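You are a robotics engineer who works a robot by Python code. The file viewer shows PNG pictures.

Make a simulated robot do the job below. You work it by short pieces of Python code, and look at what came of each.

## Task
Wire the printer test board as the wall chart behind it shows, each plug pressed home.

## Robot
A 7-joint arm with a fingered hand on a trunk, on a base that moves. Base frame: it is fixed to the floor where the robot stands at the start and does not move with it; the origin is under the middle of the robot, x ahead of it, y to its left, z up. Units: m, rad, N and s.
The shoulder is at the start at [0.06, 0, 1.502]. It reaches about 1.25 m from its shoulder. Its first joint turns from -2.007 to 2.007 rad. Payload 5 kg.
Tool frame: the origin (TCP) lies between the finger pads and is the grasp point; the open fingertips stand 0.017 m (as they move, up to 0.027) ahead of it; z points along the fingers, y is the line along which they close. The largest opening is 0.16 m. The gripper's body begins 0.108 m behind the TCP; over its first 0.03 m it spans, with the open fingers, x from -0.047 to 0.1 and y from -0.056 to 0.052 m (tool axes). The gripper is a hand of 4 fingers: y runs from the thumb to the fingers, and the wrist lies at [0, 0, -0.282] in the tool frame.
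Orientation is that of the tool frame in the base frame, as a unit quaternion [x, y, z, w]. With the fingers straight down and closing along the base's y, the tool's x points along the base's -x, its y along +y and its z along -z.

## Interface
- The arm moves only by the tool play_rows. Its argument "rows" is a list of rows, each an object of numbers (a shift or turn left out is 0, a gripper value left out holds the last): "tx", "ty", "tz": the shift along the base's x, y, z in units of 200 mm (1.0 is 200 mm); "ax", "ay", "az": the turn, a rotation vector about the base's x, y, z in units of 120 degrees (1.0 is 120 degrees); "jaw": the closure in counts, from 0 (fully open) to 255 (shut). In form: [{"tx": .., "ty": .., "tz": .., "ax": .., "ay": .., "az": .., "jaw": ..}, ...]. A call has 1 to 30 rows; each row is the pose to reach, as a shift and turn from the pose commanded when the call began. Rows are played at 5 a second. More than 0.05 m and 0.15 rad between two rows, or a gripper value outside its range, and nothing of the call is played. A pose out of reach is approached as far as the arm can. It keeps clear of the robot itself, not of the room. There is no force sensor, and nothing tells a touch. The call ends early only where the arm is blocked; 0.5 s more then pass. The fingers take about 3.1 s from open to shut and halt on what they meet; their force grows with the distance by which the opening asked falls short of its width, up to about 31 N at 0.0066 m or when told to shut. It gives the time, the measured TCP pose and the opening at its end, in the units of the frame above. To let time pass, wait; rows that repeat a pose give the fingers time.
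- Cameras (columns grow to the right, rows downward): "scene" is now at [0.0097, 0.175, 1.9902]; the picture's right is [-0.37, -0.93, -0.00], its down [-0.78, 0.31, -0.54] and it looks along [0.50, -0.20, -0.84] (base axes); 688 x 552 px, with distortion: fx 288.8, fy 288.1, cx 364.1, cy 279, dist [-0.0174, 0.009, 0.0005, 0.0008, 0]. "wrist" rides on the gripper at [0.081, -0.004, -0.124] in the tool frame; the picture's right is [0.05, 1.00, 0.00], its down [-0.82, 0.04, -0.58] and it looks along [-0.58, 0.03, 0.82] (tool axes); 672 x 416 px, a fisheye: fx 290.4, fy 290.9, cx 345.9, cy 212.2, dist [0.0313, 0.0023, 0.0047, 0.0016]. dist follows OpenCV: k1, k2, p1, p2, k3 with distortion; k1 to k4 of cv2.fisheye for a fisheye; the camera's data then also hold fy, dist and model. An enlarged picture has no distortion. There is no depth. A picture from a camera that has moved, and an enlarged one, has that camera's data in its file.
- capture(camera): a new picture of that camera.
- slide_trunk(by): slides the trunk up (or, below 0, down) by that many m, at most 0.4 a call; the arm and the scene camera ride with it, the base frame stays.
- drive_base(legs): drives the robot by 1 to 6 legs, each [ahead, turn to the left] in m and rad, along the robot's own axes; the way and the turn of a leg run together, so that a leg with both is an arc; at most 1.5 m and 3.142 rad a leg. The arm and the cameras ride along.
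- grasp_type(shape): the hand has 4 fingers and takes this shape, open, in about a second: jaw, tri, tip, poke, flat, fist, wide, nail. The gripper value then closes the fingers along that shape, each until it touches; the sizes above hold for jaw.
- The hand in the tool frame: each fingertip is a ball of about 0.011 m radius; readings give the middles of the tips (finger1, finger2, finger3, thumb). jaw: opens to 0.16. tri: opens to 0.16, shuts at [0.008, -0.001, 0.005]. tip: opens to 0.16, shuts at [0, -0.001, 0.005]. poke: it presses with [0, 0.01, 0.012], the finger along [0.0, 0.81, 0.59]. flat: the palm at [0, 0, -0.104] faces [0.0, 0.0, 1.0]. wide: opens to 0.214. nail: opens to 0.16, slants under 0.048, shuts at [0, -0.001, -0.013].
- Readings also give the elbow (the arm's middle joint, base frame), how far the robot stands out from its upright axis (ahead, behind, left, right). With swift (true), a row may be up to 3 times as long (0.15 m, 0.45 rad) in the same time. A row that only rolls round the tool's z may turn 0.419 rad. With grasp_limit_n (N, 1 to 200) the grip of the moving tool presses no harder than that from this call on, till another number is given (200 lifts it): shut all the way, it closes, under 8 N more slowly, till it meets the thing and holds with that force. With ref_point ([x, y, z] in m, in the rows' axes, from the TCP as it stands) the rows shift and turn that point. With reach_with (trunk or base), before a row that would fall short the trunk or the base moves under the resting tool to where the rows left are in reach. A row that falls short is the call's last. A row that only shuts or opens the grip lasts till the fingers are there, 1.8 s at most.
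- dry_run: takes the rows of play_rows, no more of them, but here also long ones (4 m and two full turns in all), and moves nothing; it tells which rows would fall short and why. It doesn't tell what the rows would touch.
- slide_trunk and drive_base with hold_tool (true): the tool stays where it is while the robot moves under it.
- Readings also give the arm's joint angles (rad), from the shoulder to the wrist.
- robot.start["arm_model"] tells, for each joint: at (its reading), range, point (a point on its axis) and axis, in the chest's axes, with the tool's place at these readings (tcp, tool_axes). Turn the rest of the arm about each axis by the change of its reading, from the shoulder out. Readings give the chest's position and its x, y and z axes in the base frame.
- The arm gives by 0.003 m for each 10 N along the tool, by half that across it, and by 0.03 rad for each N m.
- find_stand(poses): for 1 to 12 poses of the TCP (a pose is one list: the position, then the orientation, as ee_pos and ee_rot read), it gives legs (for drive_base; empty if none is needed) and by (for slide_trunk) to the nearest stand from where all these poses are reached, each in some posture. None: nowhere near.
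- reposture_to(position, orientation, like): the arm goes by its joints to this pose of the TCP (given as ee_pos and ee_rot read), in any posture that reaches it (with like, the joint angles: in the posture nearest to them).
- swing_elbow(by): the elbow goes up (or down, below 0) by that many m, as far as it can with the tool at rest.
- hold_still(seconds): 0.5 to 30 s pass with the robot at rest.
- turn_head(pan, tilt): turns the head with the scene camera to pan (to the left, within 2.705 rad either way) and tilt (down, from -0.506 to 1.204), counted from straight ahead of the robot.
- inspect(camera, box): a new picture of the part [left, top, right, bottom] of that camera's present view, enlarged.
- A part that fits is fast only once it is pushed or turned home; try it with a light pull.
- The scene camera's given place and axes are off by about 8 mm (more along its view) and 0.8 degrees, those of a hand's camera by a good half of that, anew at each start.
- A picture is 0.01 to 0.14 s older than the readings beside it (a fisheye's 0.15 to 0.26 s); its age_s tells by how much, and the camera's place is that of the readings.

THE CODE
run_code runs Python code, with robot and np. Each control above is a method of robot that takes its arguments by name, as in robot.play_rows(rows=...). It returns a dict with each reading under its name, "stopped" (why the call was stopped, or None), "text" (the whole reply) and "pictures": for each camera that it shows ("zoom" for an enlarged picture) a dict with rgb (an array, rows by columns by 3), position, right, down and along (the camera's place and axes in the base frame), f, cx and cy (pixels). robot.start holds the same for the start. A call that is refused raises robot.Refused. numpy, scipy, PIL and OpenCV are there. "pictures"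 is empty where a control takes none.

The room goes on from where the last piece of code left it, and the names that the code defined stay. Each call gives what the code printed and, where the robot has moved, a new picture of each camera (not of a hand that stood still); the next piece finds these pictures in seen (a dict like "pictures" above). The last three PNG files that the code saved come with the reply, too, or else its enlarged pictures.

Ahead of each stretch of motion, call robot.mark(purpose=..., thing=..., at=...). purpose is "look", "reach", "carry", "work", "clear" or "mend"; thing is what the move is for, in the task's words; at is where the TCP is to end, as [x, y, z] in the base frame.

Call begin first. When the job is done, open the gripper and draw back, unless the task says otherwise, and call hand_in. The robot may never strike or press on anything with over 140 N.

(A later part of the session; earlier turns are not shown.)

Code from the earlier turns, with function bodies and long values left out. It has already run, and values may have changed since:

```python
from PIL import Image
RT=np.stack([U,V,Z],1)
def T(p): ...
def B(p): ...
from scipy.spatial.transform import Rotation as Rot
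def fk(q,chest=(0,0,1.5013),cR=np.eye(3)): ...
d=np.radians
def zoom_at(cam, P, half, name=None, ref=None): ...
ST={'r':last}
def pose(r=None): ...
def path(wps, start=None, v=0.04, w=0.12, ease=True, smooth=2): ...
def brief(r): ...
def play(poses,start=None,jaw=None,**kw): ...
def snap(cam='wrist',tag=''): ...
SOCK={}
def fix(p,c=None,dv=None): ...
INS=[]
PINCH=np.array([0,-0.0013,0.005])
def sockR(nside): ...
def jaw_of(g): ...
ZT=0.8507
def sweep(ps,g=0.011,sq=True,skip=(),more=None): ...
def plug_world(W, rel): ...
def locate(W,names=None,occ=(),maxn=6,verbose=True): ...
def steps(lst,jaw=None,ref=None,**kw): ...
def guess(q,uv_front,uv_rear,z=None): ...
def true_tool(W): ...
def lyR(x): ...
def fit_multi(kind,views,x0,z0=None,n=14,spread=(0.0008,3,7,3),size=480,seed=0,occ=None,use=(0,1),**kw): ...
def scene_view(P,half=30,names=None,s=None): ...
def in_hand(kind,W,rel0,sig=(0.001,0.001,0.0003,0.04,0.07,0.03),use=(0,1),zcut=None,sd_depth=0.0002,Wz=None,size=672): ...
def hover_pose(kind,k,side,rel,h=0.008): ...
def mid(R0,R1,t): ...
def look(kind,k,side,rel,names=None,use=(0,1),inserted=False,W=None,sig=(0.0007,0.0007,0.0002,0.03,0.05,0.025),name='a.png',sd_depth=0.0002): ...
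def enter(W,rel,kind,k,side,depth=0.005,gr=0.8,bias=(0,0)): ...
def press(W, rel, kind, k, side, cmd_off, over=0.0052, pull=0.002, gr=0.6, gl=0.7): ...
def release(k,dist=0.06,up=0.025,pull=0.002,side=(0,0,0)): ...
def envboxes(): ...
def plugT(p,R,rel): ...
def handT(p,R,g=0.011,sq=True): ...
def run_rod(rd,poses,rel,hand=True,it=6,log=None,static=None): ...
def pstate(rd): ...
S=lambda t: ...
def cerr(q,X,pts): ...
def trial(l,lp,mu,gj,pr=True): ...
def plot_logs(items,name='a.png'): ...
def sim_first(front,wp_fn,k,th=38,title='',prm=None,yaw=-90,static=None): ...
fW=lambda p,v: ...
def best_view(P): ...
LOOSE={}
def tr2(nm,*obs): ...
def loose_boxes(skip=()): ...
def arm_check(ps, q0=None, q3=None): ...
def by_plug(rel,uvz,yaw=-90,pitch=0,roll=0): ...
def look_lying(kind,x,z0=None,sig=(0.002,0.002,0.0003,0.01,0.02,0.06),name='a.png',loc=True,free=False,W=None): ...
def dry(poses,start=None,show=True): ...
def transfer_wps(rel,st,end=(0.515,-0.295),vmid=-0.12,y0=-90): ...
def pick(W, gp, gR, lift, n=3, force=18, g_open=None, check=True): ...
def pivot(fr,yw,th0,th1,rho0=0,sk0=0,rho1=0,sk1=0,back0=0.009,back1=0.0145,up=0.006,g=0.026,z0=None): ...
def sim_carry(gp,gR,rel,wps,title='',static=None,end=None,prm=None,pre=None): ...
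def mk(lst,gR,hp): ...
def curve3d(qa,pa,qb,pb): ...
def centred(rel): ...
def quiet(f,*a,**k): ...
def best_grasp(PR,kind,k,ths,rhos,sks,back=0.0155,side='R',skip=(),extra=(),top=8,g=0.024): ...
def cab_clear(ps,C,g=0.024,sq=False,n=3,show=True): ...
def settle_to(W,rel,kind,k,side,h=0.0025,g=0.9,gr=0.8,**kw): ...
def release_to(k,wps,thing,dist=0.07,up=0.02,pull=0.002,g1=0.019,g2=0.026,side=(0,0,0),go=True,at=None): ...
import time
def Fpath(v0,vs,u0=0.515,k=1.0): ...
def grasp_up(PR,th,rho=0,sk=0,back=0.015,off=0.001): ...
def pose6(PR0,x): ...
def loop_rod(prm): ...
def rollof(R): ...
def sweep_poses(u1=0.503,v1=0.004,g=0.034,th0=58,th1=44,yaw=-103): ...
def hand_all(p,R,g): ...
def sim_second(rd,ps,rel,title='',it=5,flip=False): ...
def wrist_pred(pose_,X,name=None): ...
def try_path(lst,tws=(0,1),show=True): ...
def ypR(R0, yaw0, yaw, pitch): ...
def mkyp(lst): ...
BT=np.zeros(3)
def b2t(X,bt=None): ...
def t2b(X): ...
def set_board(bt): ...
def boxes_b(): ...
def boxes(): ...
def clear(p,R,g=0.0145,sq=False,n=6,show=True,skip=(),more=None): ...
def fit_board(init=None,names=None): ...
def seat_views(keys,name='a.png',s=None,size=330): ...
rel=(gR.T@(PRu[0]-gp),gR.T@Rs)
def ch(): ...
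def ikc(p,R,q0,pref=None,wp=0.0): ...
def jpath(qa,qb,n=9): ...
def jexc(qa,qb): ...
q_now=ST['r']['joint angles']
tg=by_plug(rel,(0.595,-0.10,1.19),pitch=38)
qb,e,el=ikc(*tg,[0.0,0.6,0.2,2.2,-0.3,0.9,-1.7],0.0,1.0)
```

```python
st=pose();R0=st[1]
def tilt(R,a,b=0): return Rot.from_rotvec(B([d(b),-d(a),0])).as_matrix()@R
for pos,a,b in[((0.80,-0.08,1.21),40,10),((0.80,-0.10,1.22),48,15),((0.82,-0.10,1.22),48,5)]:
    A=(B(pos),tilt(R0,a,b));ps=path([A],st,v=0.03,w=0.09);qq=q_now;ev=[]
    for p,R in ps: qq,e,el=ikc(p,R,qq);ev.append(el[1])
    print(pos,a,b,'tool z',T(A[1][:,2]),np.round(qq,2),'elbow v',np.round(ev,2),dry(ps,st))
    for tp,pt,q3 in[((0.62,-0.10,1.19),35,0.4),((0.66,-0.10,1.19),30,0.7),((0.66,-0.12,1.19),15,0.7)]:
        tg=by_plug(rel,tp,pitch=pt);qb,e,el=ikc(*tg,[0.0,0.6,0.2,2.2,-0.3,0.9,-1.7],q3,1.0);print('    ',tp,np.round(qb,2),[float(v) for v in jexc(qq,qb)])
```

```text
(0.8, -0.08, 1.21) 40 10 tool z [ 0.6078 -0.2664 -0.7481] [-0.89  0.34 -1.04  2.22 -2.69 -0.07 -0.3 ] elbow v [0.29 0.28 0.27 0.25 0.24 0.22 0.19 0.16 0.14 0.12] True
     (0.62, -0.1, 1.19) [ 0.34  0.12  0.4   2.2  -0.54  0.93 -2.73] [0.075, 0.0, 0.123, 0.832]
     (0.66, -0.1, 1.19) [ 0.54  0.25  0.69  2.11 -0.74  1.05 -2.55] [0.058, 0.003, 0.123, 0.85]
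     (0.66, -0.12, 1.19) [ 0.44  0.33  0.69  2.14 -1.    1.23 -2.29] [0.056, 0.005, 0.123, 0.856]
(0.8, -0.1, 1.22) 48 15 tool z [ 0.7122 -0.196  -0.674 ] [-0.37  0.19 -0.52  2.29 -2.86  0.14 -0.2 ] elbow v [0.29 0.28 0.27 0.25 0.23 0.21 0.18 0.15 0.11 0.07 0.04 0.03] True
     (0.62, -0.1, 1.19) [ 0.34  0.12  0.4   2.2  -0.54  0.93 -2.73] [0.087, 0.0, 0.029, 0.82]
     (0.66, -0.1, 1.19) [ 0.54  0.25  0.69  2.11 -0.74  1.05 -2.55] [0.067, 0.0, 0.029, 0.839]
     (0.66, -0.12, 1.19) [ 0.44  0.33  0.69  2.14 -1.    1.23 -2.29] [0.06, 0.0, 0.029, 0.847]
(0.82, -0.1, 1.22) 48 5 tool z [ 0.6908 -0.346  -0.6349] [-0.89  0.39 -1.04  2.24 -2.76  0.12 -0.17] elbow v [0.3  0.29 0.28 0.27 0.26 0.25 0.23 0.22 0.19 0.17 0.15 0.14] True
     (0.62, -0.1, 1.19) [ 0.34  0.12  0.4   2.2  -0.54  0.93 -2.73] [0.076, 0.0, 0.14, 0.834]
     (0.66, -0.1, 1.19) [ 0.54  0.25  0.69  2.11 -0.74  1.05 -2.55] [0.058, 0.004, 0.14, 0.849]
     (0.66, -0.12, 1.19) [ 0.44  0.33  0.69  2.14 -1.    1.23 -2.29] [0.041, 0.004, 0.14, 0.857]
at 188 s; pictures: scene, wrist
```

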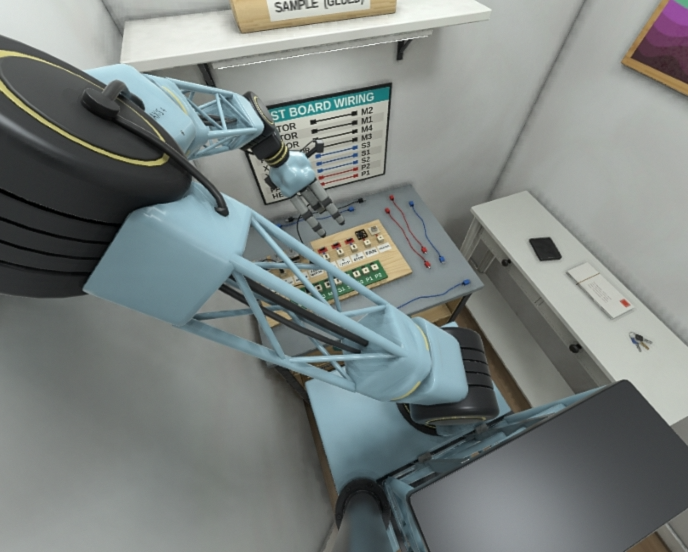

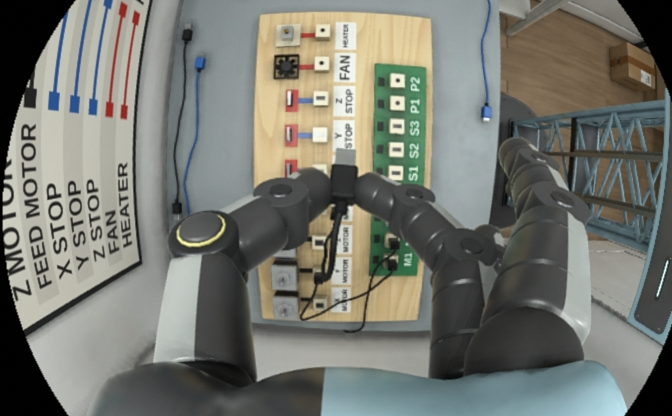

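```python
A=(B((0.80,-0.08,1.21)),tilt(R0,40,10));ps=path([A],st,v=0.03,w=0.09)
if dry(ps,st):
    play(ps,st,255,grasp_limit_n=16)
    q_now=ST['r']['joint angles'];tg=by_plug(rel,(0.66,-0.12,1.19),pitch=18)
    qb,e,el=ikc(*tg,[0.0,0.6,0.2,2.2,-0.3,0.9,-1.7],0.85,1.0);jx=[float(v) for v in jexc(q_now,qb)];print(np.round(qb,2),e,jx,el)
    if jx[0]<0.13 and jx[1]<0.04 and jx[2]<0.27:
        try:
            r=robot.reposture_to(position=[float(v) for v in tg[0]],orientation=[float(v) for v in Rot.from_matrix(tg[1]).as_quat()],like=[float(v) for v in qb]);ST['r']=r;brief(r);ST['cmd']=tg
        except robot.Refused as ex: print('refused',ex)
```

```text
t 190.6 stop None uvz [ 0.7993 -0.0811  1.2081] gap 0.009 q [-0.958, 0.379, -1.126, 2.217, -2.292, -0.099, -0.681] elbow [0.3  0.14 1.71] chest z 1.2525
 err mm [-0.7 -1.1 -1.9] rot [-0.0034  0.0039 -0.0031]
[ 0.58  0.35  0.84  2.13 -0.99  1.24 -2.31] 2.509121725989187e-06 [0.06, 0.034, 0.144, 0.834] [ 0.334  -0.0814  1.7114]
refused it found no way there; nothing moved
at 191 s; pictures: scene, wrist
```

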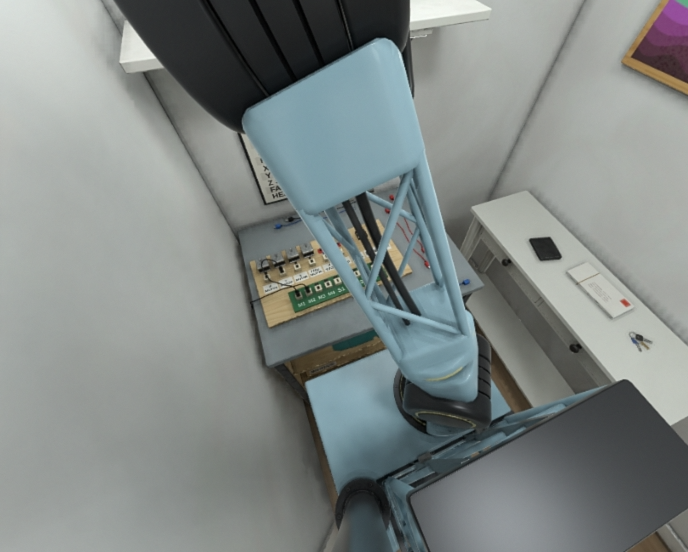

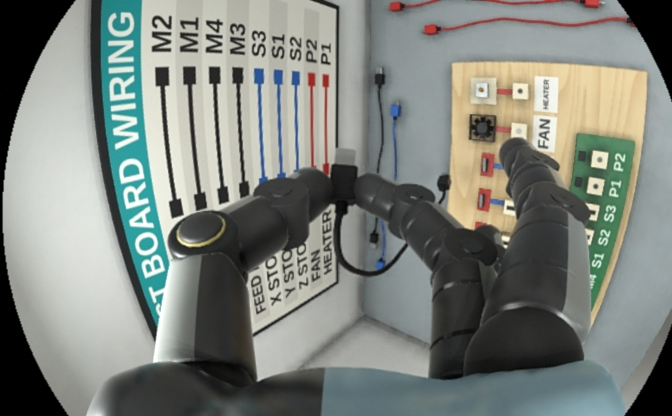

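```python
print(robot.reposture_to.__doc__)
q_now=np.array(ST['r']['joint angles']);c,cR=ch();st=pose()
P0,R0f,_=fk(q_now,c,cR);off=(st[0]-P0,st[1]@R0f.T)
def qpose(q): P,R,pts=fk(q,c,cR);return P+off[0],off[1]@R
QS=[q_now,np.array([-0.85,0.33,-1.0,2.2,-2.2,0.12,-0.8]),np.array([-0.55,0.25,-0.65,2.19,-1.75,0.35,-1.3]),np.array([-0.1,0.22,-0.1,2.17,-1.15,0.6,-1.95]),np.array([0.3,0.27,0.45,2.15,-0.95,0.95,-2.25]),qb]
for q in QS: P,R=qpose(q);print(T(P),T(R[:,2]),T(R[:,1]),T(P-R[:,2]*0.282))
```

```text
None
[ 0.7993 -0.0811  1.2081] [ 0.604  -0.2709 -0.7495] [-0.7673  0.0564 -0.6388] [ 0.6289 -0.0047  1.4195]
[ 0.8314 -0.1121  1.2478] [ 0.6956 -0.3635 -0.6197] [-0.6612  0.0134 -0.7501] [ 0.6352 -0.0096  1.4225]
[ 0.8225 -0.1502  1.2569] [ 0.6484 -0.4849 -0.5869] [-0.6625  0.0203 -0.7488] [ 0.6396 -0.0135  1.4224]
[ 0.7609 -0.1425  1.2113] [ 0.3991 -0.529  -0.7489] [-0.8521  0.0875 -0.5159] [0.6484 0.0067 1.4225]
[ 0.6925 -0.1058  1.1843] [ 0.1272 -0.5569 -0.8208] [-0.9822  0.0444 -0.1824] [0.6567 0.0512 1.4158]
[ 0.6602 -0.1044  1.1997] [ 0.0002 -0.6273 -0.7788] [-0.9999  0.0023 -0.0022] [0.6602 0.0725 1.4193]
at 191 s; pictures: none, as the robot has not moved
```

```python
Q1=[q_now+np.array([0,0,0,0,0.05,0.2,-0.05]),q_now+np.array([0.03,-0.02,0.03,0,0.3,0.42,-0.3])]
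for q in Q1: P,R=qpose(q);print(T(P),T(R[:,2]))
wps=[(B((0.795,-0.095,1.215)),qpose(Q1[0])[1]),(B((0.785,-0.12,1.22)),qpose(Q1[1])[1])]
ps=path(wps,st,v=0.03,w=0.08);qq=q_now
for p,R in ps: qq,e,el=ikc(p,R,qq);print(np.round(qq,2),el)
if dry(ps,st): play(ps,st,255,grasp_limit_n=16)
```

```text
[ 0.8209 -0.1167  1.2458] [ 0.6801 -0.3979 -0.6157]
[ 0.8186 -0.1671  1.2847] [ 0.6733 -0.56   -0.4826]
[-0.95  0.38 -1.11  2.23 -2.28 -0.05 -0.68] [0.298  0.1424 1.7096]
[-0.96  0.37 -1.09  2.25 -2.28  0.04 -0.67] [0.2954 0.1419 1.7106]
[-0.96  0.36 -1.06  2.28 -2.29  0.14 -0.65] [0.2946 0.1405 1.7113]
[-0.96  0.38 -1.05  2.3  -2.29  0.22 -0.63] [0.2963 0.1459 1.709 ]
[-1.    0.41 -1.08  2.31 -2.25  0.27 -0.63] [0.3001 0.1633 1.7019]
[-1.02  0.45 -1.1   2.32 -2.22  0.32 -0.62] [0.3048 0.1792 1.6941]
[-1.03  0.47 -1.1   2.33 -2.2   0.36 -0.61] [0.3088 0.1899 1.6882]
[-1.03  0.48 -1.11  2.33 -2.19  0.37 -0.61] [0.3107 0.1943 1.6856]
t 195.1 stop None uvz [ 0.7848 -0.1192  1.2225] gap 0.009 q [-1.035, 0.471, -1.103, 2.334, -2.169, 0.38, -0.634] elbow [0.31 0.19 1.69] chest z 1.2525
 err mm [-0.2  0.8  2.5] rot [-0.003  -0.0012  0.0018]
at 195 s; pictures: scene, wrist
```

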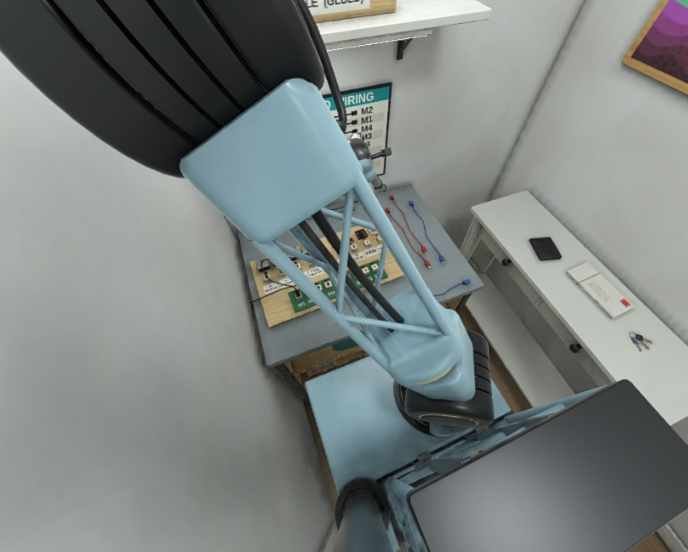

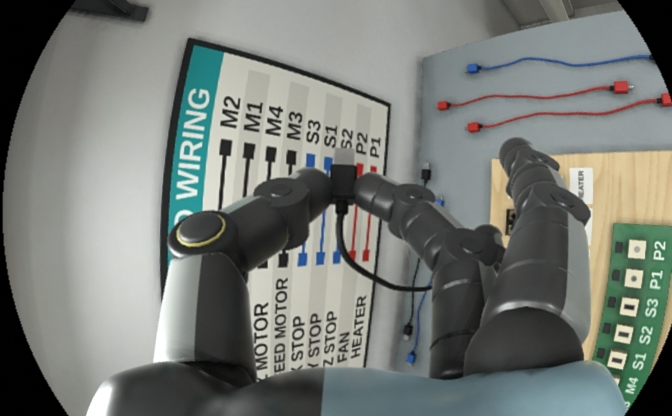

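```python
def predict(ps,q=None,every=3,show=True):
    qq=np.array(ST['r']['joint angles'] if q is None else q,float);ev=[];Q=[]
    for i,(p,R) in enumerate(ps):
        qq,e,el=ikc(p,R,qq);ev.append(el);Q.append(qq)
        if show and(i%every==0 or i==len(ps)-1): print(i,np.round(qq,2),np.round(el,2),'' if e<0.001 else 'ERR %.3f'%e)
    ev=np.array(ev);Q=np.array(Q);print('  elbow max v %.2f max u %.2f  min q6 %.2f  q7 %.2f..%.2f  q5 %.2f..%.2f'%(ev[:,1].max(),ev[:,0].max(),Q[:,5].min(),Q[:,6].min(),Q[:,6].max(),Q[:,4].min(),Q[:,4].max()));return qq
st=pose()
for w in[[(B((0.73,-0.17,1.21)),mid(st[1],by_plug(rel,(0,0,0),pitch=0)[1],0.6)),by_plug(rel,(0.60,-0.2,1.19),pitch=15),by_plug(rel,(0.52,-0.18,1.11),pitch=20),by_plug(rel,(0.51,-0.3,0.98),pitch=0),by_plug(rel,(0.51,-0.38,0.87),pitch=0)]]:
    ps=path(w,st);predict(ps)
```

```text
0 [-1.07  0.52 -1.17  2.31 -2.1   0.3  -0.71] [0.31 0.21 1.68] 
3 [-1.17  0.99 -1.54  2.21 -2.19 -0.28 -0.66] [0.35 0.37 1.52] 
6 [-1.16  1.11 -1.63  2.2  -2.4  -0.56 -0.67] [0.37 0.39 1.48] 
9 [-1.21  1.03 -1.7   2.33 -2.55 -0.7  -0.8 ] [0.34 0.38 1.51] 
12 [-1.24  0.99 -1.55  2.53 -2.42 -0.5  -0.83] [0.32 0.38 1.53] 
15 [-0.96  1.09 -1.17  2.55 -2.25 -0.08 -0.81] [0.44 0.35 1.47] 
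18 [-0.63  1.21 -0.86  2.47 -2.27  0.25 -0.69] [0.55 0.25 1.4 ] 
21 [-0.45  1.29 -0.75  2.37 -2.33  0.37 -0.62] [0.6  0.19 1.36] 
  elbow max v 0.40 max u 0.60  min q6 -0.70  q7 -0.83..-0.62  q5 -2.55..-2.06
at 195 s; pictures: none, as the robot has not moved
```

```python
q_now=np.array(ST['r']['joint angles']);qq=q_now
for q3 in(-0.8,-0.4,0.0,0.4,0.8,1.1):
    qq,e,el=ikc(*st,qq,q3,2.0);print(np.round(qq,2),round(e,4),np.round(el,3),[float(v) for v in jexc(q_now,qq)])
    if q3 in(0.0,0.8):
        w=[(B((0.70,-0.15,1.2)),mid(st[1],by_plug(rel,(0,0,0),pitch=15)[1],0.7)),by_plug(rel,(0.60,-0.17,1.18),pitch=20),by_plug(rel,(0.52,-0.18,1.11),pitch=20),by_plug(rel,(0.51,-0.3,0.98),pitch=0),by_plug(rel,(0.51,-0.38,0.87),pitch=0)]
        predict(path(w,st),qq,4)
```

```text
[-0.8   0.34 -0.8   2.33 -2.05  0.53 -0.83] 0.0 [0.309 0.119 1.713] [0.005, 0.005, 0.19, 0.785]
[-0.45  0.27 -0.4   2.33 -2.    0.65 -0.94] 0.0 [0.311 0.059 1.723] [0.021, 0.021, 0.19, 0.786]
[-0.09  0.25 -0.    2.33 -1.99  0.74 -1.  ] 0.0 [0.315 0.014 1.725] [0.041, 0.041, 0.19, 0.786]
0 [-0.09  0.25 -0.01  2.31 -1.91  0.71 -1.11] [0.31 0.01 1.73] 
4 [-0.04  0.23  0.03  2.22 -1.24  0.76 -1.97] [0.31 0.01 1.73] 
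8 [ 0.03  0.15  0.07  2.29 -0.86  0.94 -2.5 ] [ 0.27 -0.    1.74] 
12 [-0.01  0.28  0.02  2.56 -1.23  0.8  -2.01] [0.33 0.   1.72] 
16 [ 0.05  0.76 -0.12  2.5  -1.8   0.93 -1.41] [ 0.53 -0.02  1.58] 
20 [ 0.17  1.01 -0.16  2.37 -2.03  0.95 -1.25] [ 0.59 -0.08  1.48] 
  elbow max v 0.01 max u 0.59  min q6 0.68  q7 -2.50..-1.11  q5 -2.03..-0.86
[ 0.28  0.27  0.4   2.33 -1.98  0.83 -1.06] 0.0 [ 0.319 -0.03   1.723] [0.064, 0.064, 0.19, 0.786]
[ 0.63  0.34  0.8   2.33 -1.98  0.96 -1.13] 0.0 [ 0.327 -0.089  1.713] [0.094, 0.094, 0.19, 0.786]
0 [ 0.63  0.34  0.8   2.31 -1.92  0.93 -1.21] [ 0.33 -0.09  1.71] 
4 [ 0.67  0.32  0.83  2.22 -1.38  0.97 -1.9 ] [ 0.32 -0.09  1.72] 
8 [ 0.79  0.23  0.9   2.29 -0.98  1.07 -2.38] [ 0.27 -0.07  1.73] 
12 [ 0.7   0.38  0.79  2.56 -1.34  1.05 -1.92] [ 0.33 -0.11  1.71] 
16 [ 0.6   0.83  0.45  2.5  -1.85  1.35 -1.53] [ 0.49 -0.21  1.56] 
20 [ 0.66  1.04  0.31  2.37 -2.07  1.35 -1.47] [ 0.51 -0.27  1.47] 
  elbow max v -0.06 max u 0.51  min q6 0.91  q7 -2.38..-1.21  q5 -2.07..-0.98
[ 0.86  0.47  1.1   2.33 -2.    1.11 -1.21] 0.0 [ 0.339 -0.16   1.688] [0.13, 0.129, 0.19, 0.786]
at 195 s; pictures: none, as the robot has not moved
```

```python
r=robot.swing_elbow(by=0.045);ST['r']=r;brief(r);print(r['text'][:200])
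st=pose()
# where to park: held plug set down at the right of the front strip
for v0 in(-0.30,-0.33,-0.36,-0.39,-0.41):
    for u0 in(0.505,0.52):
        p,R=by_plug(rel,(u0,v0,ZT+0.0105));print(u0,v0,[o for o in clear(p,R,0.022,False,show=False,more=loose_boxes()) if o[1] not in('thtip','f2tip') or o[2]!='table'][:2])
```

```text
t 200.1 stop None uvz [ 0.7845 -0.1197  1.223 ] gap 0.009 q [-0.667, 0.304, -0.651, 2.33, -2.016, 0.571, -0.888] elbow [0.31 0.09 1.72] chest z 1.2525
clock: 200.1
ee_pos: [0.7472, -0.2672, 1.223]
ee_rot: [-0.45, 0.735, -0.502, 0.068]
finger_gap: 0.009
shape: tip
fingertips: [[0.0307, 0.0942, 0.0046], [0.0003, 0.0154, 0.0057], [-0.0294, 0.0947, 0.00
0.505 -0.3 [(4.9, 'f3pip', 'table'), (15.5, 'thpip', 'board')]
0.52 -0.3 [(1.4, 'f3m', 'table'), (8.5, 'thd', 'R1Nb')]
0.505 -0.33 [(4.9, 'f3pip', 'table'), (13.5, 'thpip', 'R1N')]
0.52 -0.33 [(1.4, 'f3m', 'table'), (3.5, 'thdip', 'R1Nb')]
0.505 -0.36 [(4.9, 'f3pip', 'table'), (11.8, 'thpip', 'R1N')]
0.52 -0.36 [(1.4, 'f3m', 'table'), (7.4, 'thd', 'B2Nb')]
0.505 -0.39 [(-2.6, 'f2d', 'B0R'), (4.9, 'f3pip', 'table')]
0.52 -0.39 [(1.4, 'f3m', 'table'), (2.5, 'thdip', 'B2Nb')]
0.505 -0.41 [(-7.3, 'f2dip', 'B0R'), (1.7, 'f2d', 'B0Rb')]
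0.52 -0.41 [(1.4, 'f3m', 'table'), (4.7, 'f2dip', 'B0R')]
at 200 s; pictures: scene, wrist
```

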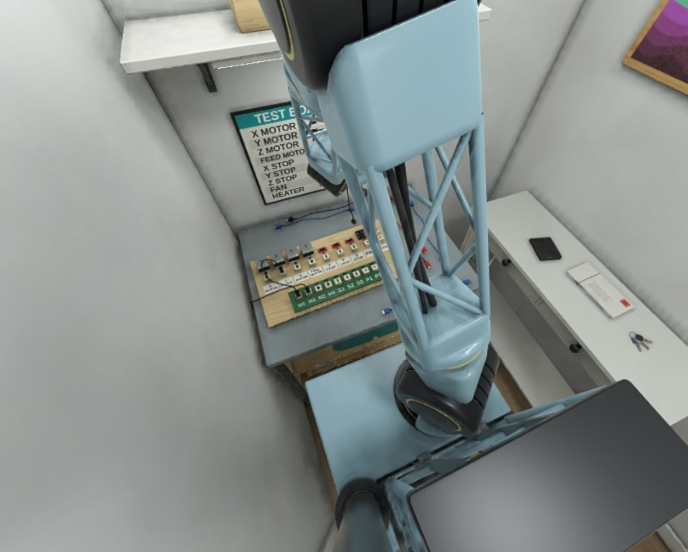

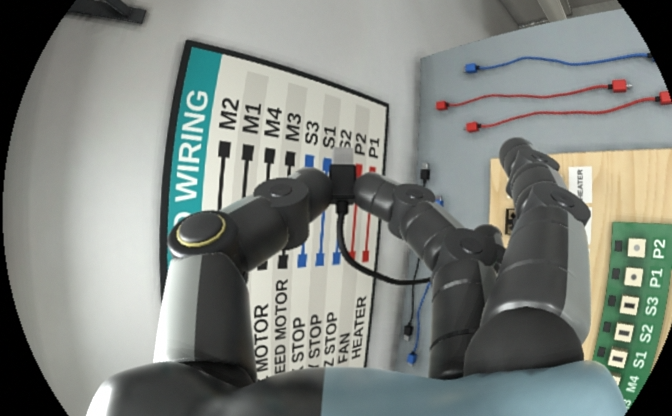

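```python
def lay_wps(rel,end,p1=20):
    return [by_plug(rel,(end[0]+0.02,end[1]+0.2,1.11),pitch=p1),by_plug(rel,(end[0],end[1]+0.08,0.98),pitch=0),by_plug(rel,(end[0],end[1]+0.008,0.89)),by_plug(rel,(end[0],end[1],ZT+0.018))]
for a in[[(B((0.70,-0.17,1.2)),mid(st[1],by_plug(rel,(0,0,0),pitch=10)[1],0.6)),by_plug(rel,(0.61,-0.17,1.18),pitch=10)],
         [(B((0.74,-0.2,1.2)),mid(st[1],by_plug(rel,(0,0,0),pitch=0)[1],0.5)),by_plug(rel,(0.64,-0.2,1.18),pitch=0)]]:
    ps=path(a+lay_wps(rel,(0.508,-0.36),12),st);predict(ps,None,4);print(dry(ps,st))
```

```text
0 [-0.67  0.3  -0.67  2.32 -1.94  0.54 -1.  ] [0.31 0.09 1.72] 
4 [-0.59  0.26 -0.62  2.26 -1.22  0.62 -1.97] [0.3  0.07 1.73] 
8 [-0.59  0.26 -0.53  2.29 -0.9   0.94 -2.39] [0.3  0.07 1.73] 
12 [-0.64  0.4  -0.55  2.54 -1.12  0.71 -1.99] [0.35 0.12 1.7 ] 
16 [-0.44  0.89 -0.58  2.51 -1.75  0.57 -1.3 ] [0.53 0.16 1.54] 
20 [-0.22  1.12 -0.49  2.39 -2.03  0.63 -1.02] [0.61 0.08 1.44] 
  elbow max v 0.17 max u 0.61  min q6 0.51  q7 -2.39..-1.00  q5 -2.03..-0.90
True
0 [-0.66  0.31 -0.67  2.32 -1.95  0.54 -0.99] [0.31 0.09 1.72] 
4 [-0.58  0.36 -0.66  2.22 -1.32  0.61 -1.88] [0.34 0.09 1.71] 
8 [-0.6   0.4  -0.57  2.23 -1.03  0.95 -2.28] [0.35 0.11 1.7 ] 
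12 [-0.64  0.3  -0.53  2.51 -1.01  0.78 -2.14] [0.31 0.09 1.72] 
16 [-0.52  0.79 -0.61  2.54 -1.6   0.56 -1.46] [0.49 0.17 1.58] 
20 [-0.24  1.09 -0.5   2.4  -2.02  0.63 -1.04] [0.6  0.09 1.45] 
21 [-0.22  1.12 -0.49  2.39 -2.03  0.63 -1.02] [0.61 0.08 1.44] 
  elbow max v 0.17 max u 0.61  min q6 0.50  q7 -2.28..-0.99  q5 -2.03..-0.99
True
at 201 s; pictures: scene, wrist
```

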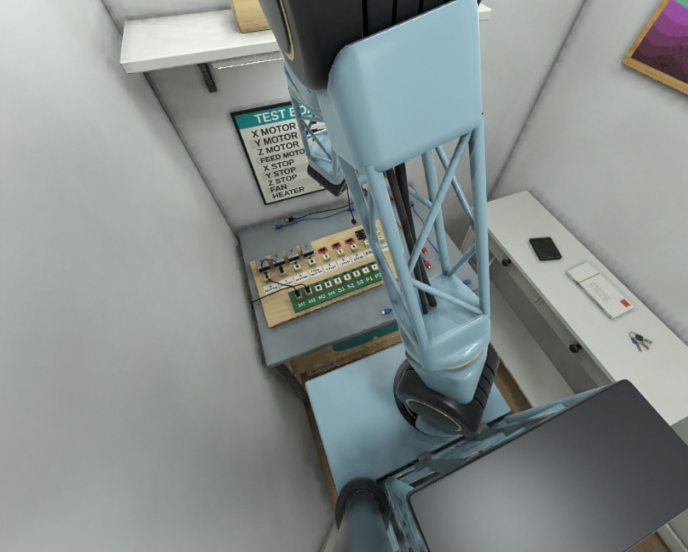

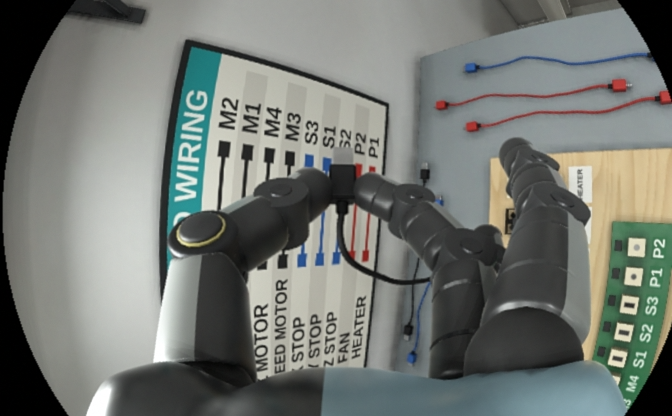

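```python
ps=path([(B((0.70,-0.16,1.2)),mid(st[1],by_plug(rel,(0,0,0),pitch=12)[1],0.6)),by_plug(rel,(0.60,-0.165,1.18),pitch=14),by_plug(rel,(0.535,-0.165,1.16),pitch=14)],st,v=0.03,w=0.1);predict(ps,None,20)
if dry(ps,st):
    play(ps,st,255,grasp_limit_n=16);time.sleep(3.0)
    W=snap();rel,im=in_hand('K',W,centred(rel),sig=(0.001,0.001,0.0004,0.04,0.08,0.08));Image.fromarray(im).save('a.png')
    z=zoom_at('scene',B([0.53,-0.05,0.93]),50,'b.png')
```

```text
0 [-0.67  0.3  -0.67  2.32 -1.95  0.55 -0.98] [0.31 0.09 1.72] 
13 [-0.61  0.14 -0.53  2.46 -0.93  0.9  -2.33] [0.25 0.04 1.74] 
  elbow max v 0.09 max u 0.31  min q6 0.51  q7 -2.44..-0.98  q5 -1.95..-0.87
t 204.0 stop None uvz [ 0.5347 -0.1482  1.1682] gap 0.009 q [-0.625, 0.143, -0.543, 2.459, -0.93, 0.888, -2.327] elbow [0.25 0.05 1.74] chest z 1.2525
 err mm [ 1.   0.5 -1.8] rot [ 0.0001 -0.0011  0.0037]
search 0.64 (next -) [  0.5   1.5  -0.3  14.2 -82.3  40.4]
d [  0.02  -0.02   0.12  -2.81 -17.65   0.82] depth 0.09 rms 0.56 n 207
 theta 38.7 rho 0.8 skew 2.3  pinch in plug mm [-14.4   0.5   2.5] tip in tool [14.13 -1.88 26.63]
at 207 s; pictures: scene, wrist, a.png, b.png
```

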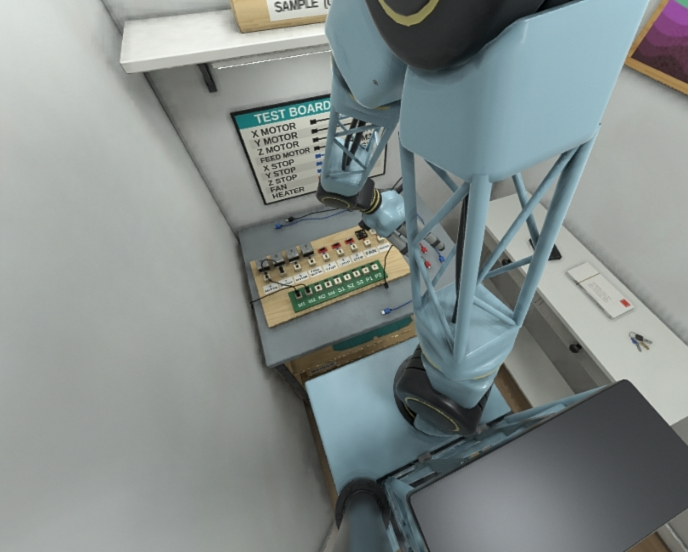

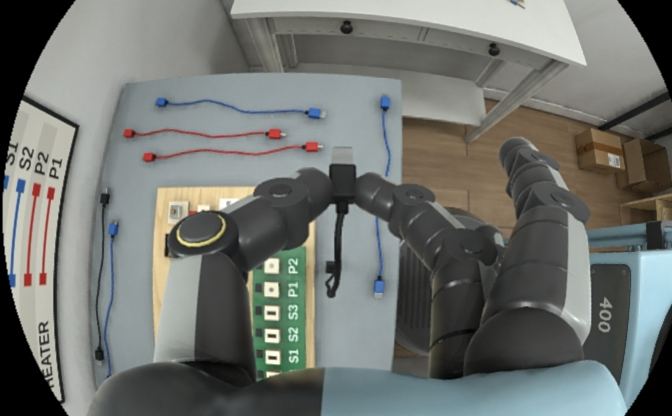

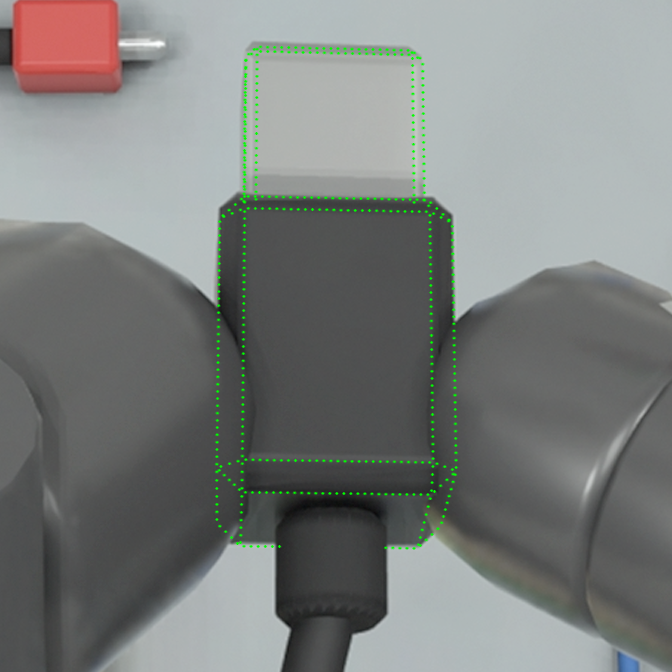

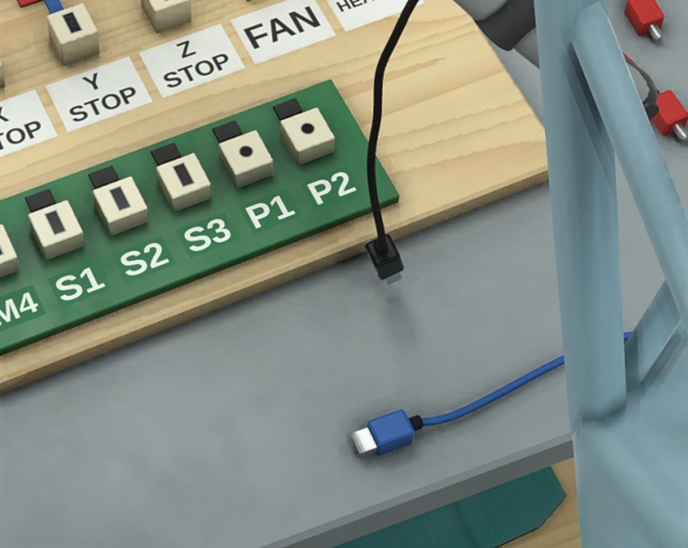

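```python
st=pose();end=(0.508,-0.36)
wps=[by_plug(rel,(0.515,-0.125,1.125),pitch=14),by_plug(rel,(0.509,-0.17,1.07),pitch=8),by_plug(rel,(end[0],end[1]+0.075,0.975),pitch=0),by_plug(rel,(end[0],end[1]+0.01,0.895)),by_plug(rel,(end[0],end[1],ZT+0.0165))]
ps=path(wps,st,v=0.03,w=0.1);ps+=[ps[-1]];predict(ps,None,20);sweep(ps,0.011,True,more=loose_boxes())
if dry(ps,st):
    play(ps,st,255,grasp_limit_n=16)
    W=snap();Pp,Rp=plug_world(W,rel);print(T(Pp),np.degrees(Rot.from_matrix(RT.T@Rp).as_euler('ZYX')));clear(*pose(),0.011,True,4,more=loose_boxes())
```

```text
0 [-0.64  0.15 -0.53  2.46 -0.89  0.89 -2.32] [0.25 0.05 1.74] 
16 [-0.19  1.06 -0.51  2.38 -2.05  0.51 -1.07] [0.6  0.07 1.46] 
  elbow max v 0.17 max u 0.60  min q6 0.40  q7 -2.33..-1.07  q5 -2.05..-0.82
  min clearance [((-1.9, 'f3dip', 'table'), 15), ((-1.9, 'f3dip', 'table'), 16), ((4.5, 'f3dip', 'table'), 14)]
t 210.9 stop None uvz [ 0.5079 -0.3427  0.873 ] gap 0.0089 q [-0.239, 1.086, -0.559, 2.381, -2.087, 0.471, -1.009] elbow [0.6  0.09 1.45] chest z 1.2526
 err mm [ 0.5 -1.1  0.1] rot [ 0.0009 -0.0035 -0.0023]
[ 0.5073 -0.3609  0.8692] [-90.0833  -0.055    0.139 ]
   [(-2.5, 'f3dip', 'table'), (6.7, 'thtip', 'table'), (8.0, 'f2tip', 'table'), (20.6, 'thpip', 'R1N')]
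at 211 s; pictures: scene, wrist
```

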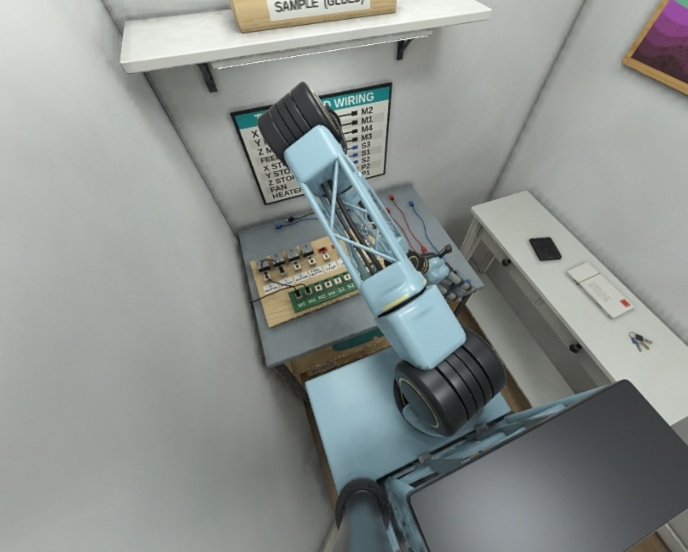

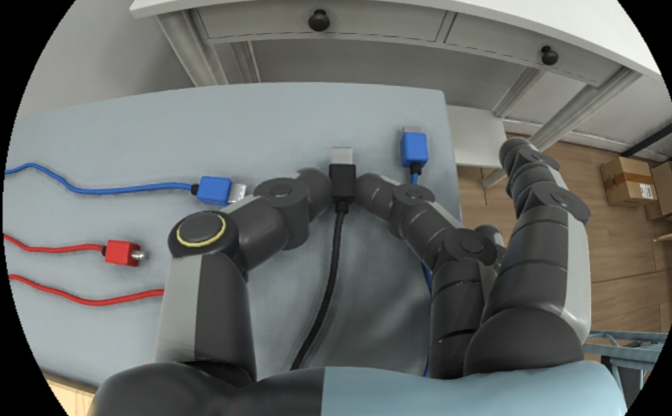

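```python
P,R=pose();j=jaw_of(0.024)
r=steps([(0,-0.002,-0.003,0,d(2.5),0,255),(0,-0.003,-0.0052,0,d(4),0,255),(0,-0.003,-0.0052,0,d(4),0,j),(0,-0.003,0.004,0,d(4),0,j),(0,0.0,0.035,0,d(2),0,j),(0.01,0.02,0.07,d(-6),0,0,j),(0.015,0.03,0.085,d(-9),0,0,j)],ref=R@PINCH)
q_now=np.array(ST['r']['joint angles'])
PRm=(B(SOCK['M2']),sockR('R'));gp,gR=grasp_up(PRm,d(31),back=0.0145,off=0.001)
for pos,t in[((0.58,-0.12,1.02),0.6),((0.60,-0.05,1.03),0.8),((0.62,0.04,1.03),1.0),((0.55,-0.25,1.05),0.3)]:
    tg=(B(pos),mid(pose()[1],gR,t))
    for q3 in(0.6,1.0,1.3):
        qb,e,el=ikc(*tg,[1.0,1.4,1.2,2.2,-1.3,1.2,-2.0],q3,1.0);print(pos,np.round(qb,2),round(e,4),[float(v) for v in jexc(q_now,qb)],np.round(el,2))
```

```text
t 213.7 stop None uvz [ 0.5214 -0.3129  0.9584] gap 0.0232 q [-0.445, 0.991, -0.649, 2.428, -1.695, 0.513, -1.34] elbow [0.55 0.17 1.5 ] chest z 1.2523
(0.58, -0.12, 1.02) [ 0.77  0.43  0.62  2.36 -0.71  0.54 -2.7 ] 0.0 [0.103, 0.064, 0.166, 0.58] [ 0.34 -0.15  1.69]
(0.58, -0.12, 1.02) [ 1.08  0.6   1.02  2.36 -1.01  0.72 -2.43] 0.0 [0.143, 0.096, 0.166, 0.58] [ 0.32 -0.25  1.65]
(0.58, -0.12, 1.02) [ 1.26  0.89  1.31  2.36 -1.24  1.02 -2.24] 0.0 [0.194, 0.132, 0.166, 0.58] [ 0.31 -0.36  1.56]
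(0.6, -0.05, 1.03) [ 1.    0.55  0.89  2.3  -0.39  0.56 -3.  ] 0.0001 [0.147, 0.093, 0.166, 0.6] [ 0.33 -0.22  1.66]
(0.6, -0.05, 1.03) [ 1.11  0.64  1.03  2.3  -0.57  0.61 -2.83] 0.0 [0.164, 0.107, 0.166, 0.6] [ 0.32 -0.26  1.64]
(0.6, -0.05, 1.03) [ 1.28  0.92  1.32  2.3  -0.96  0.84 -2.47] 0.0 [0.217, 0.147, 0.166, 0.6] [ 0.31 -0.37  1.55]
(0.62, 0.04, 1.03) [ 1.11  0.83  1.1   2.26 -0.36  0.56 -3.  ] 0.0001 [0.212, 0.14, 0.166, 0.62] [ 0.35 -0.32  1.58]
(0.62, 0.04, 1.03) [ 1.12  0.83  1.1   2.26 -0.36  0.56 -3.  ] 0.0 [0.212, 0.14, 0.166, 0.62] [ 0.35 -0.32  1.57]
(0.62, 0.04, 1.03) [ 1.23  1.09  1.33  2.26 -0.8   0.73 -2.59] 0.0 [0.26, 0.176, 0.166, 0.62] [ 0.34 -0.41  1.47]
(0.55, -0.25, 1.05) [ 0.79  0.43  0.61  2.42 -1.35  0.82 -2.16] 0.0 [0.074, 0.045, 0.166, 0.55] [ 0.34 -0.15  1.69]
(0.55, -0.25, 1.05) [ 1.11  0.6   1.01  2.42 -1.45  1.07 -2.11] 0.0 [0.11, 0.074, 0.166, 0.55] [ 0.32 -0.25  1.65]
(0.55, -0.25, 1.05) [ 1.3   0.89  1.3   2.42 -1.55  1.41 -2.09] 0.0 [0.157, 0.107, 0.166, 0.55] [ 0.3  -0.37  1.56]
at 214 s; pictures: scene, wrist
```

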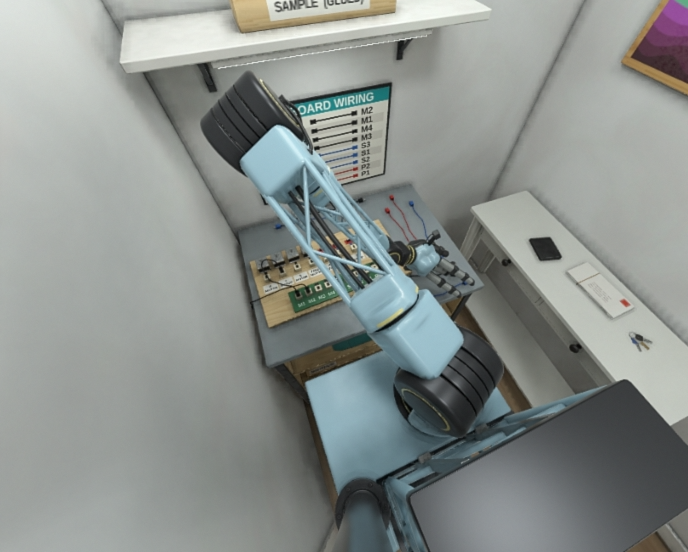

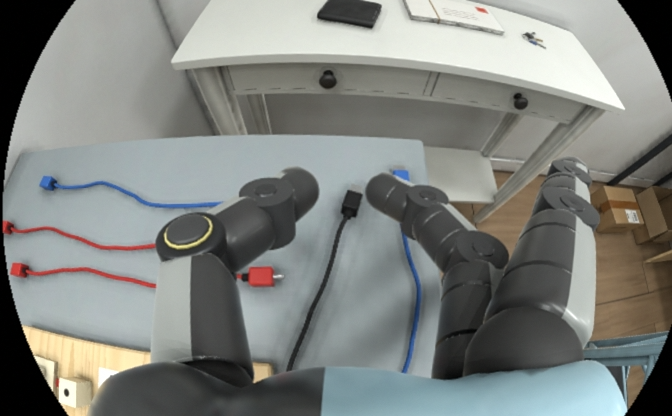

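```python
done=False
for pos,t,q3 in[((0.57,-0.2,1.12),0.35,0.9),((0.56,-0.22,1.12),0.3,0.6),((0.55,-0.24,1.10),0.25,0.3)]:
    tg=(B(pos),mid(pose()[1],gR,t));qb,e,el=ikc(*tg,[1.0,1.4,1.2,2.2,-1.3,1.2,-2.0],q3,1.0);jx=[float(v) for v in jexc(q_now,qb)];print(pos,np.round(qb,2),round(e,4),jx,np.round(el,2))
    if done or jx[1]>0.045: continue
    robot.mark(purpose='mend',thing='M2 plug of the X MOTOR lead',at=list(gp))
    try:
        r=robot.reposture_to(position=[float(v) for v in tg[0]],orientation=[float(v) for v in Rot.from_matrix(tg[1]).as_quat()],like=[float(v) for v in qb]);ST['r']=r;brief(r);done=True
    except robot.Refused as ex: print('refused',ex)
```

```text
(0.57, -0.2, 1.12) [ 0.98  0.32  0.91  2.36 -1.04  0.89 -2.42] 0.0 [0.09, 0.046, 0.166, 0.571] [ 0.28 -0.13  1.72]
(0.56, -0.22, 1.12) [ 0.73  0.26  0.61  2.39 -1.07  0.84 -2.39] 0.0 [0.065, 0.027, 0.166, 0.561] [ 0.29 -0.09  1.73]
t 219.3 stop None uvz [ 0.5603 -0.2206  1.121 ] gap 0.0231 q [0.691, 0.253, 0.571, 2.386, -1.059, 0.827, -2.405] elbow [ 0.29 -0.08  1.73] chest z 1.2523
(0.55, -0.24, 1.1) [ 0.67  0.22  0.32  2.35 -0.65  0.6  -2.96] 0.0 [0.049, 0.019, 0.166, 0.55] [ 0.28 -0.08  1.73]
at 219 s; pictures: scene, wrist
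```

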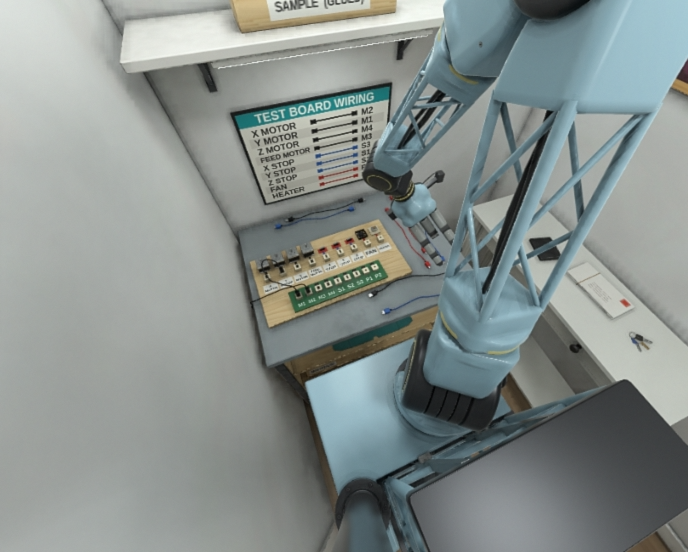

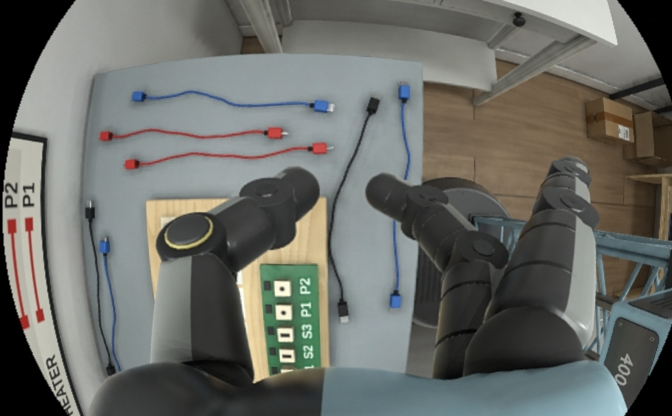

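```python
r=robot.swing_elbow(by=-0.36);ST['r']=r;brief(r)
st=pose();hv=(gp-gR[:,2]*0.04,gR)
ps=path([(B([0.60,-0.04,1.06]),mid(st[1],gR,0.7)),(gp-gR[:,2]*0.09,gR),hv],st);ps+=[ps[-1]];predict(ps,None,5)
s=snap('scene');NM=['M3','M4','S1','S2','S3','P1','P2','ZS','FAN','HEAT','YS','ZM','FM','XS']
INS[:]=['M1','M2','YM'];bt=fit_board(names=NM);print(np.round((bt-BT)*1000,2))
qa=scene_view(B([0.54,-0.04,0.858]),14,names=NM,s=s);Image.fromarray(qa['rgb']).save('a.png')
z=zoom_at('scene',B([0.66,0.26,0.89]),42,'b.png',fix(s))
```

```text
t 224.5 stop None uvz [ 0.5604 -0.2207  1.121 ] gap 0.0231 q [1.318, 1.326, 1.723, 2.386, -1.546, 2.002, -2.096] elbow [ 0.31 -0.46  1.38] chest z 1.2554
0 [ 1.32  1.35  1.74  2.37 -1.53  1.98 -2.1 ] [ 0.31 -0.46  1.37] 
5 [ 1.27  1.6   1.83  2.31 -1.37  1.74 -2.1 ] [ 0.34 -0.46  1.25] 
10 [ 1.14  1.88  1.73  2.28 -1.48  1.46 -2.05] [ 0.39 -0.41  1.11] 
14 [ 1.11  1.98  1.62  2.27 -1.61  1.38 -2.05] [ 0.4  -0.39  1.06] 
  elbow max v -0.39 max u 0.40  min q6 1.38  q7 -2.11..-2.05  q5 -1.61..-1.36
['M3', 'M4', 'S1', 'S2', 'S3', 'P1', 'P2', 'ZS', 'FAN', 'HEAT', 'YS', 'ZM', 'FM', 'XS'] shift mm [-11.96   4.84] turn deg 2.48 rms mm 0.10
[0.12 0.06 0.08]
scene ['M3', 'M4', 'S1', 'S2', 'S3', 'P1', 'P2', 'ZS', 'FAN', 'HEAT', 'YS', 'ZM', 'FM', 'XS'] [-0.02 -0.01 -0.14  0.08  0.22  0.06]
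at 225 s; pictures: scene, wrist, a.png, b.png
```

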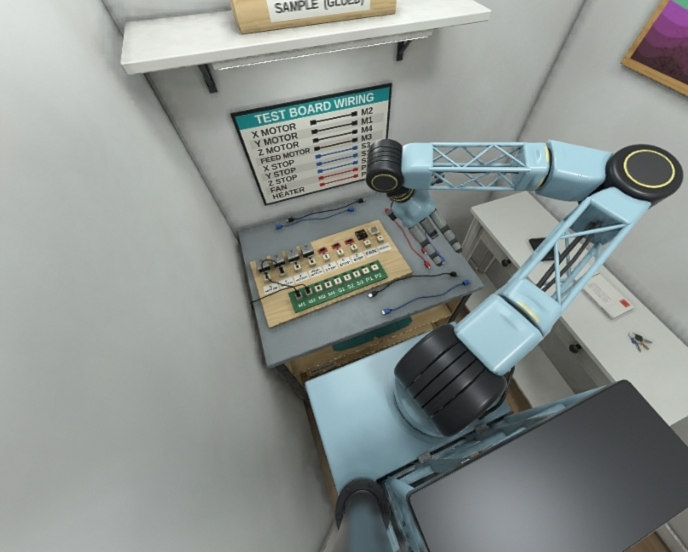

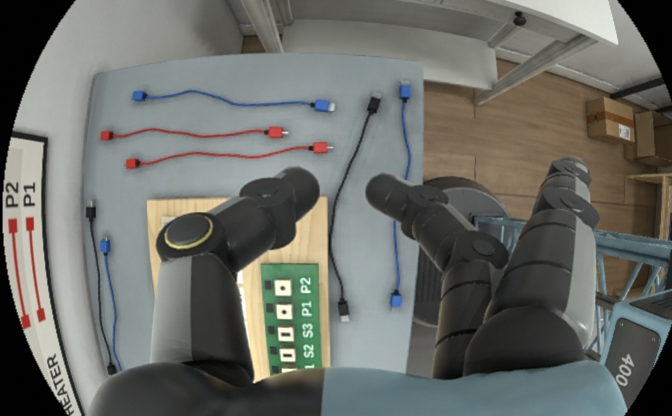

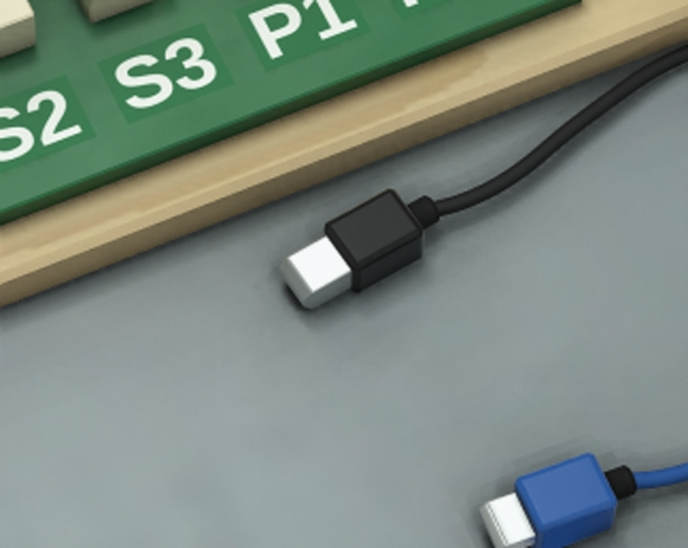

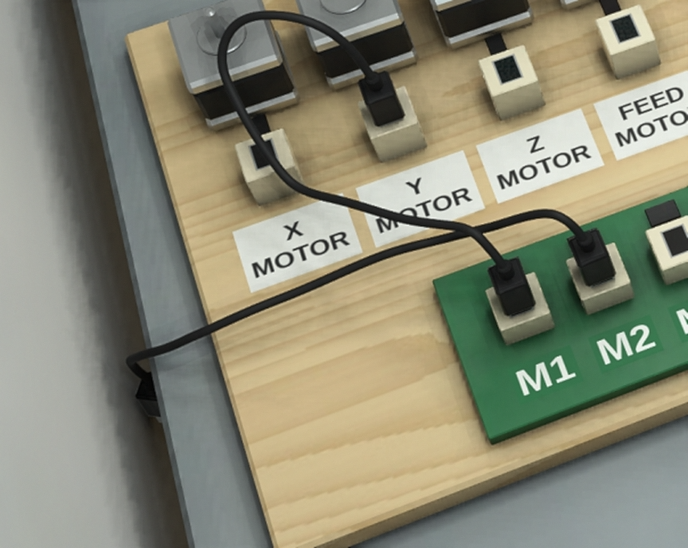

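```python
fr,yw=guess(qa,(337,249),(402,210));xL,PRL,im=fit_multi('K',[qa],[fr[0],fr[1],0,yw,d(3),0],n=8)
LOOSE['K1L']=('K',xL);LOOSE['K1R']=('K',np.array([0.498,-0.362,0,d(-112),0,0]))
sweep(ps,0.028,False,more=loose_boxes())
if dry(ps,st):
    play(ps,st,jaw_of(0.028))
    W=snap();locate(W,['M4','S1','M3','FM','ZM','XS']);print(T(true_tool(W)[0]-hv[0])*1000)
    wz=zoom_at('wrist',B([0.68,0.26,0.93]),90,'a.png',W)
```

```text
scores [(547, [101.0, -1.0, -1.0]), (541, [101.0, -1.0, -2.0]), (528, [99.0, 4.0, -1.0]), (515, [99.0, 4.0, 0.0])]
front [ 0.5432 -0.0415  0.8583] yaw,pitch,roll [101.2  -1.1  -1.2] lift 0.0
  min clearance [((23.0, 'thtip', 'bootM2'), 13), ((23.0, 'thtip', 'bootM2'), 14), ((33.1, 'thtip', 'bootM2'), 12)]
t 227.7 stop None uvz [0.622  0.1372 0.939 ] gap 0.0266 q [1.096, 1.717, 1.477, 2.276, -1.506, 1.108, -2.046] elbow [ 0.42 -0.42  1.18] chest z 1.2554
 err mm [-0.9  0.7 -1.5] rot [-0.0032  0.0022  0.0053]
cam  M4:29/0.07 M3:27/0.10 FM:21/0.10 ZM:21/0.06 XS:21/0.03 dv [ 1.05  1.14 -0.99 -1.09  0.51  0.44] sd [0.23 0.15 0.17]
[-1.9592  0.6564  0.6321]
at 228 s; pictures: scene, wrist, a.png
```

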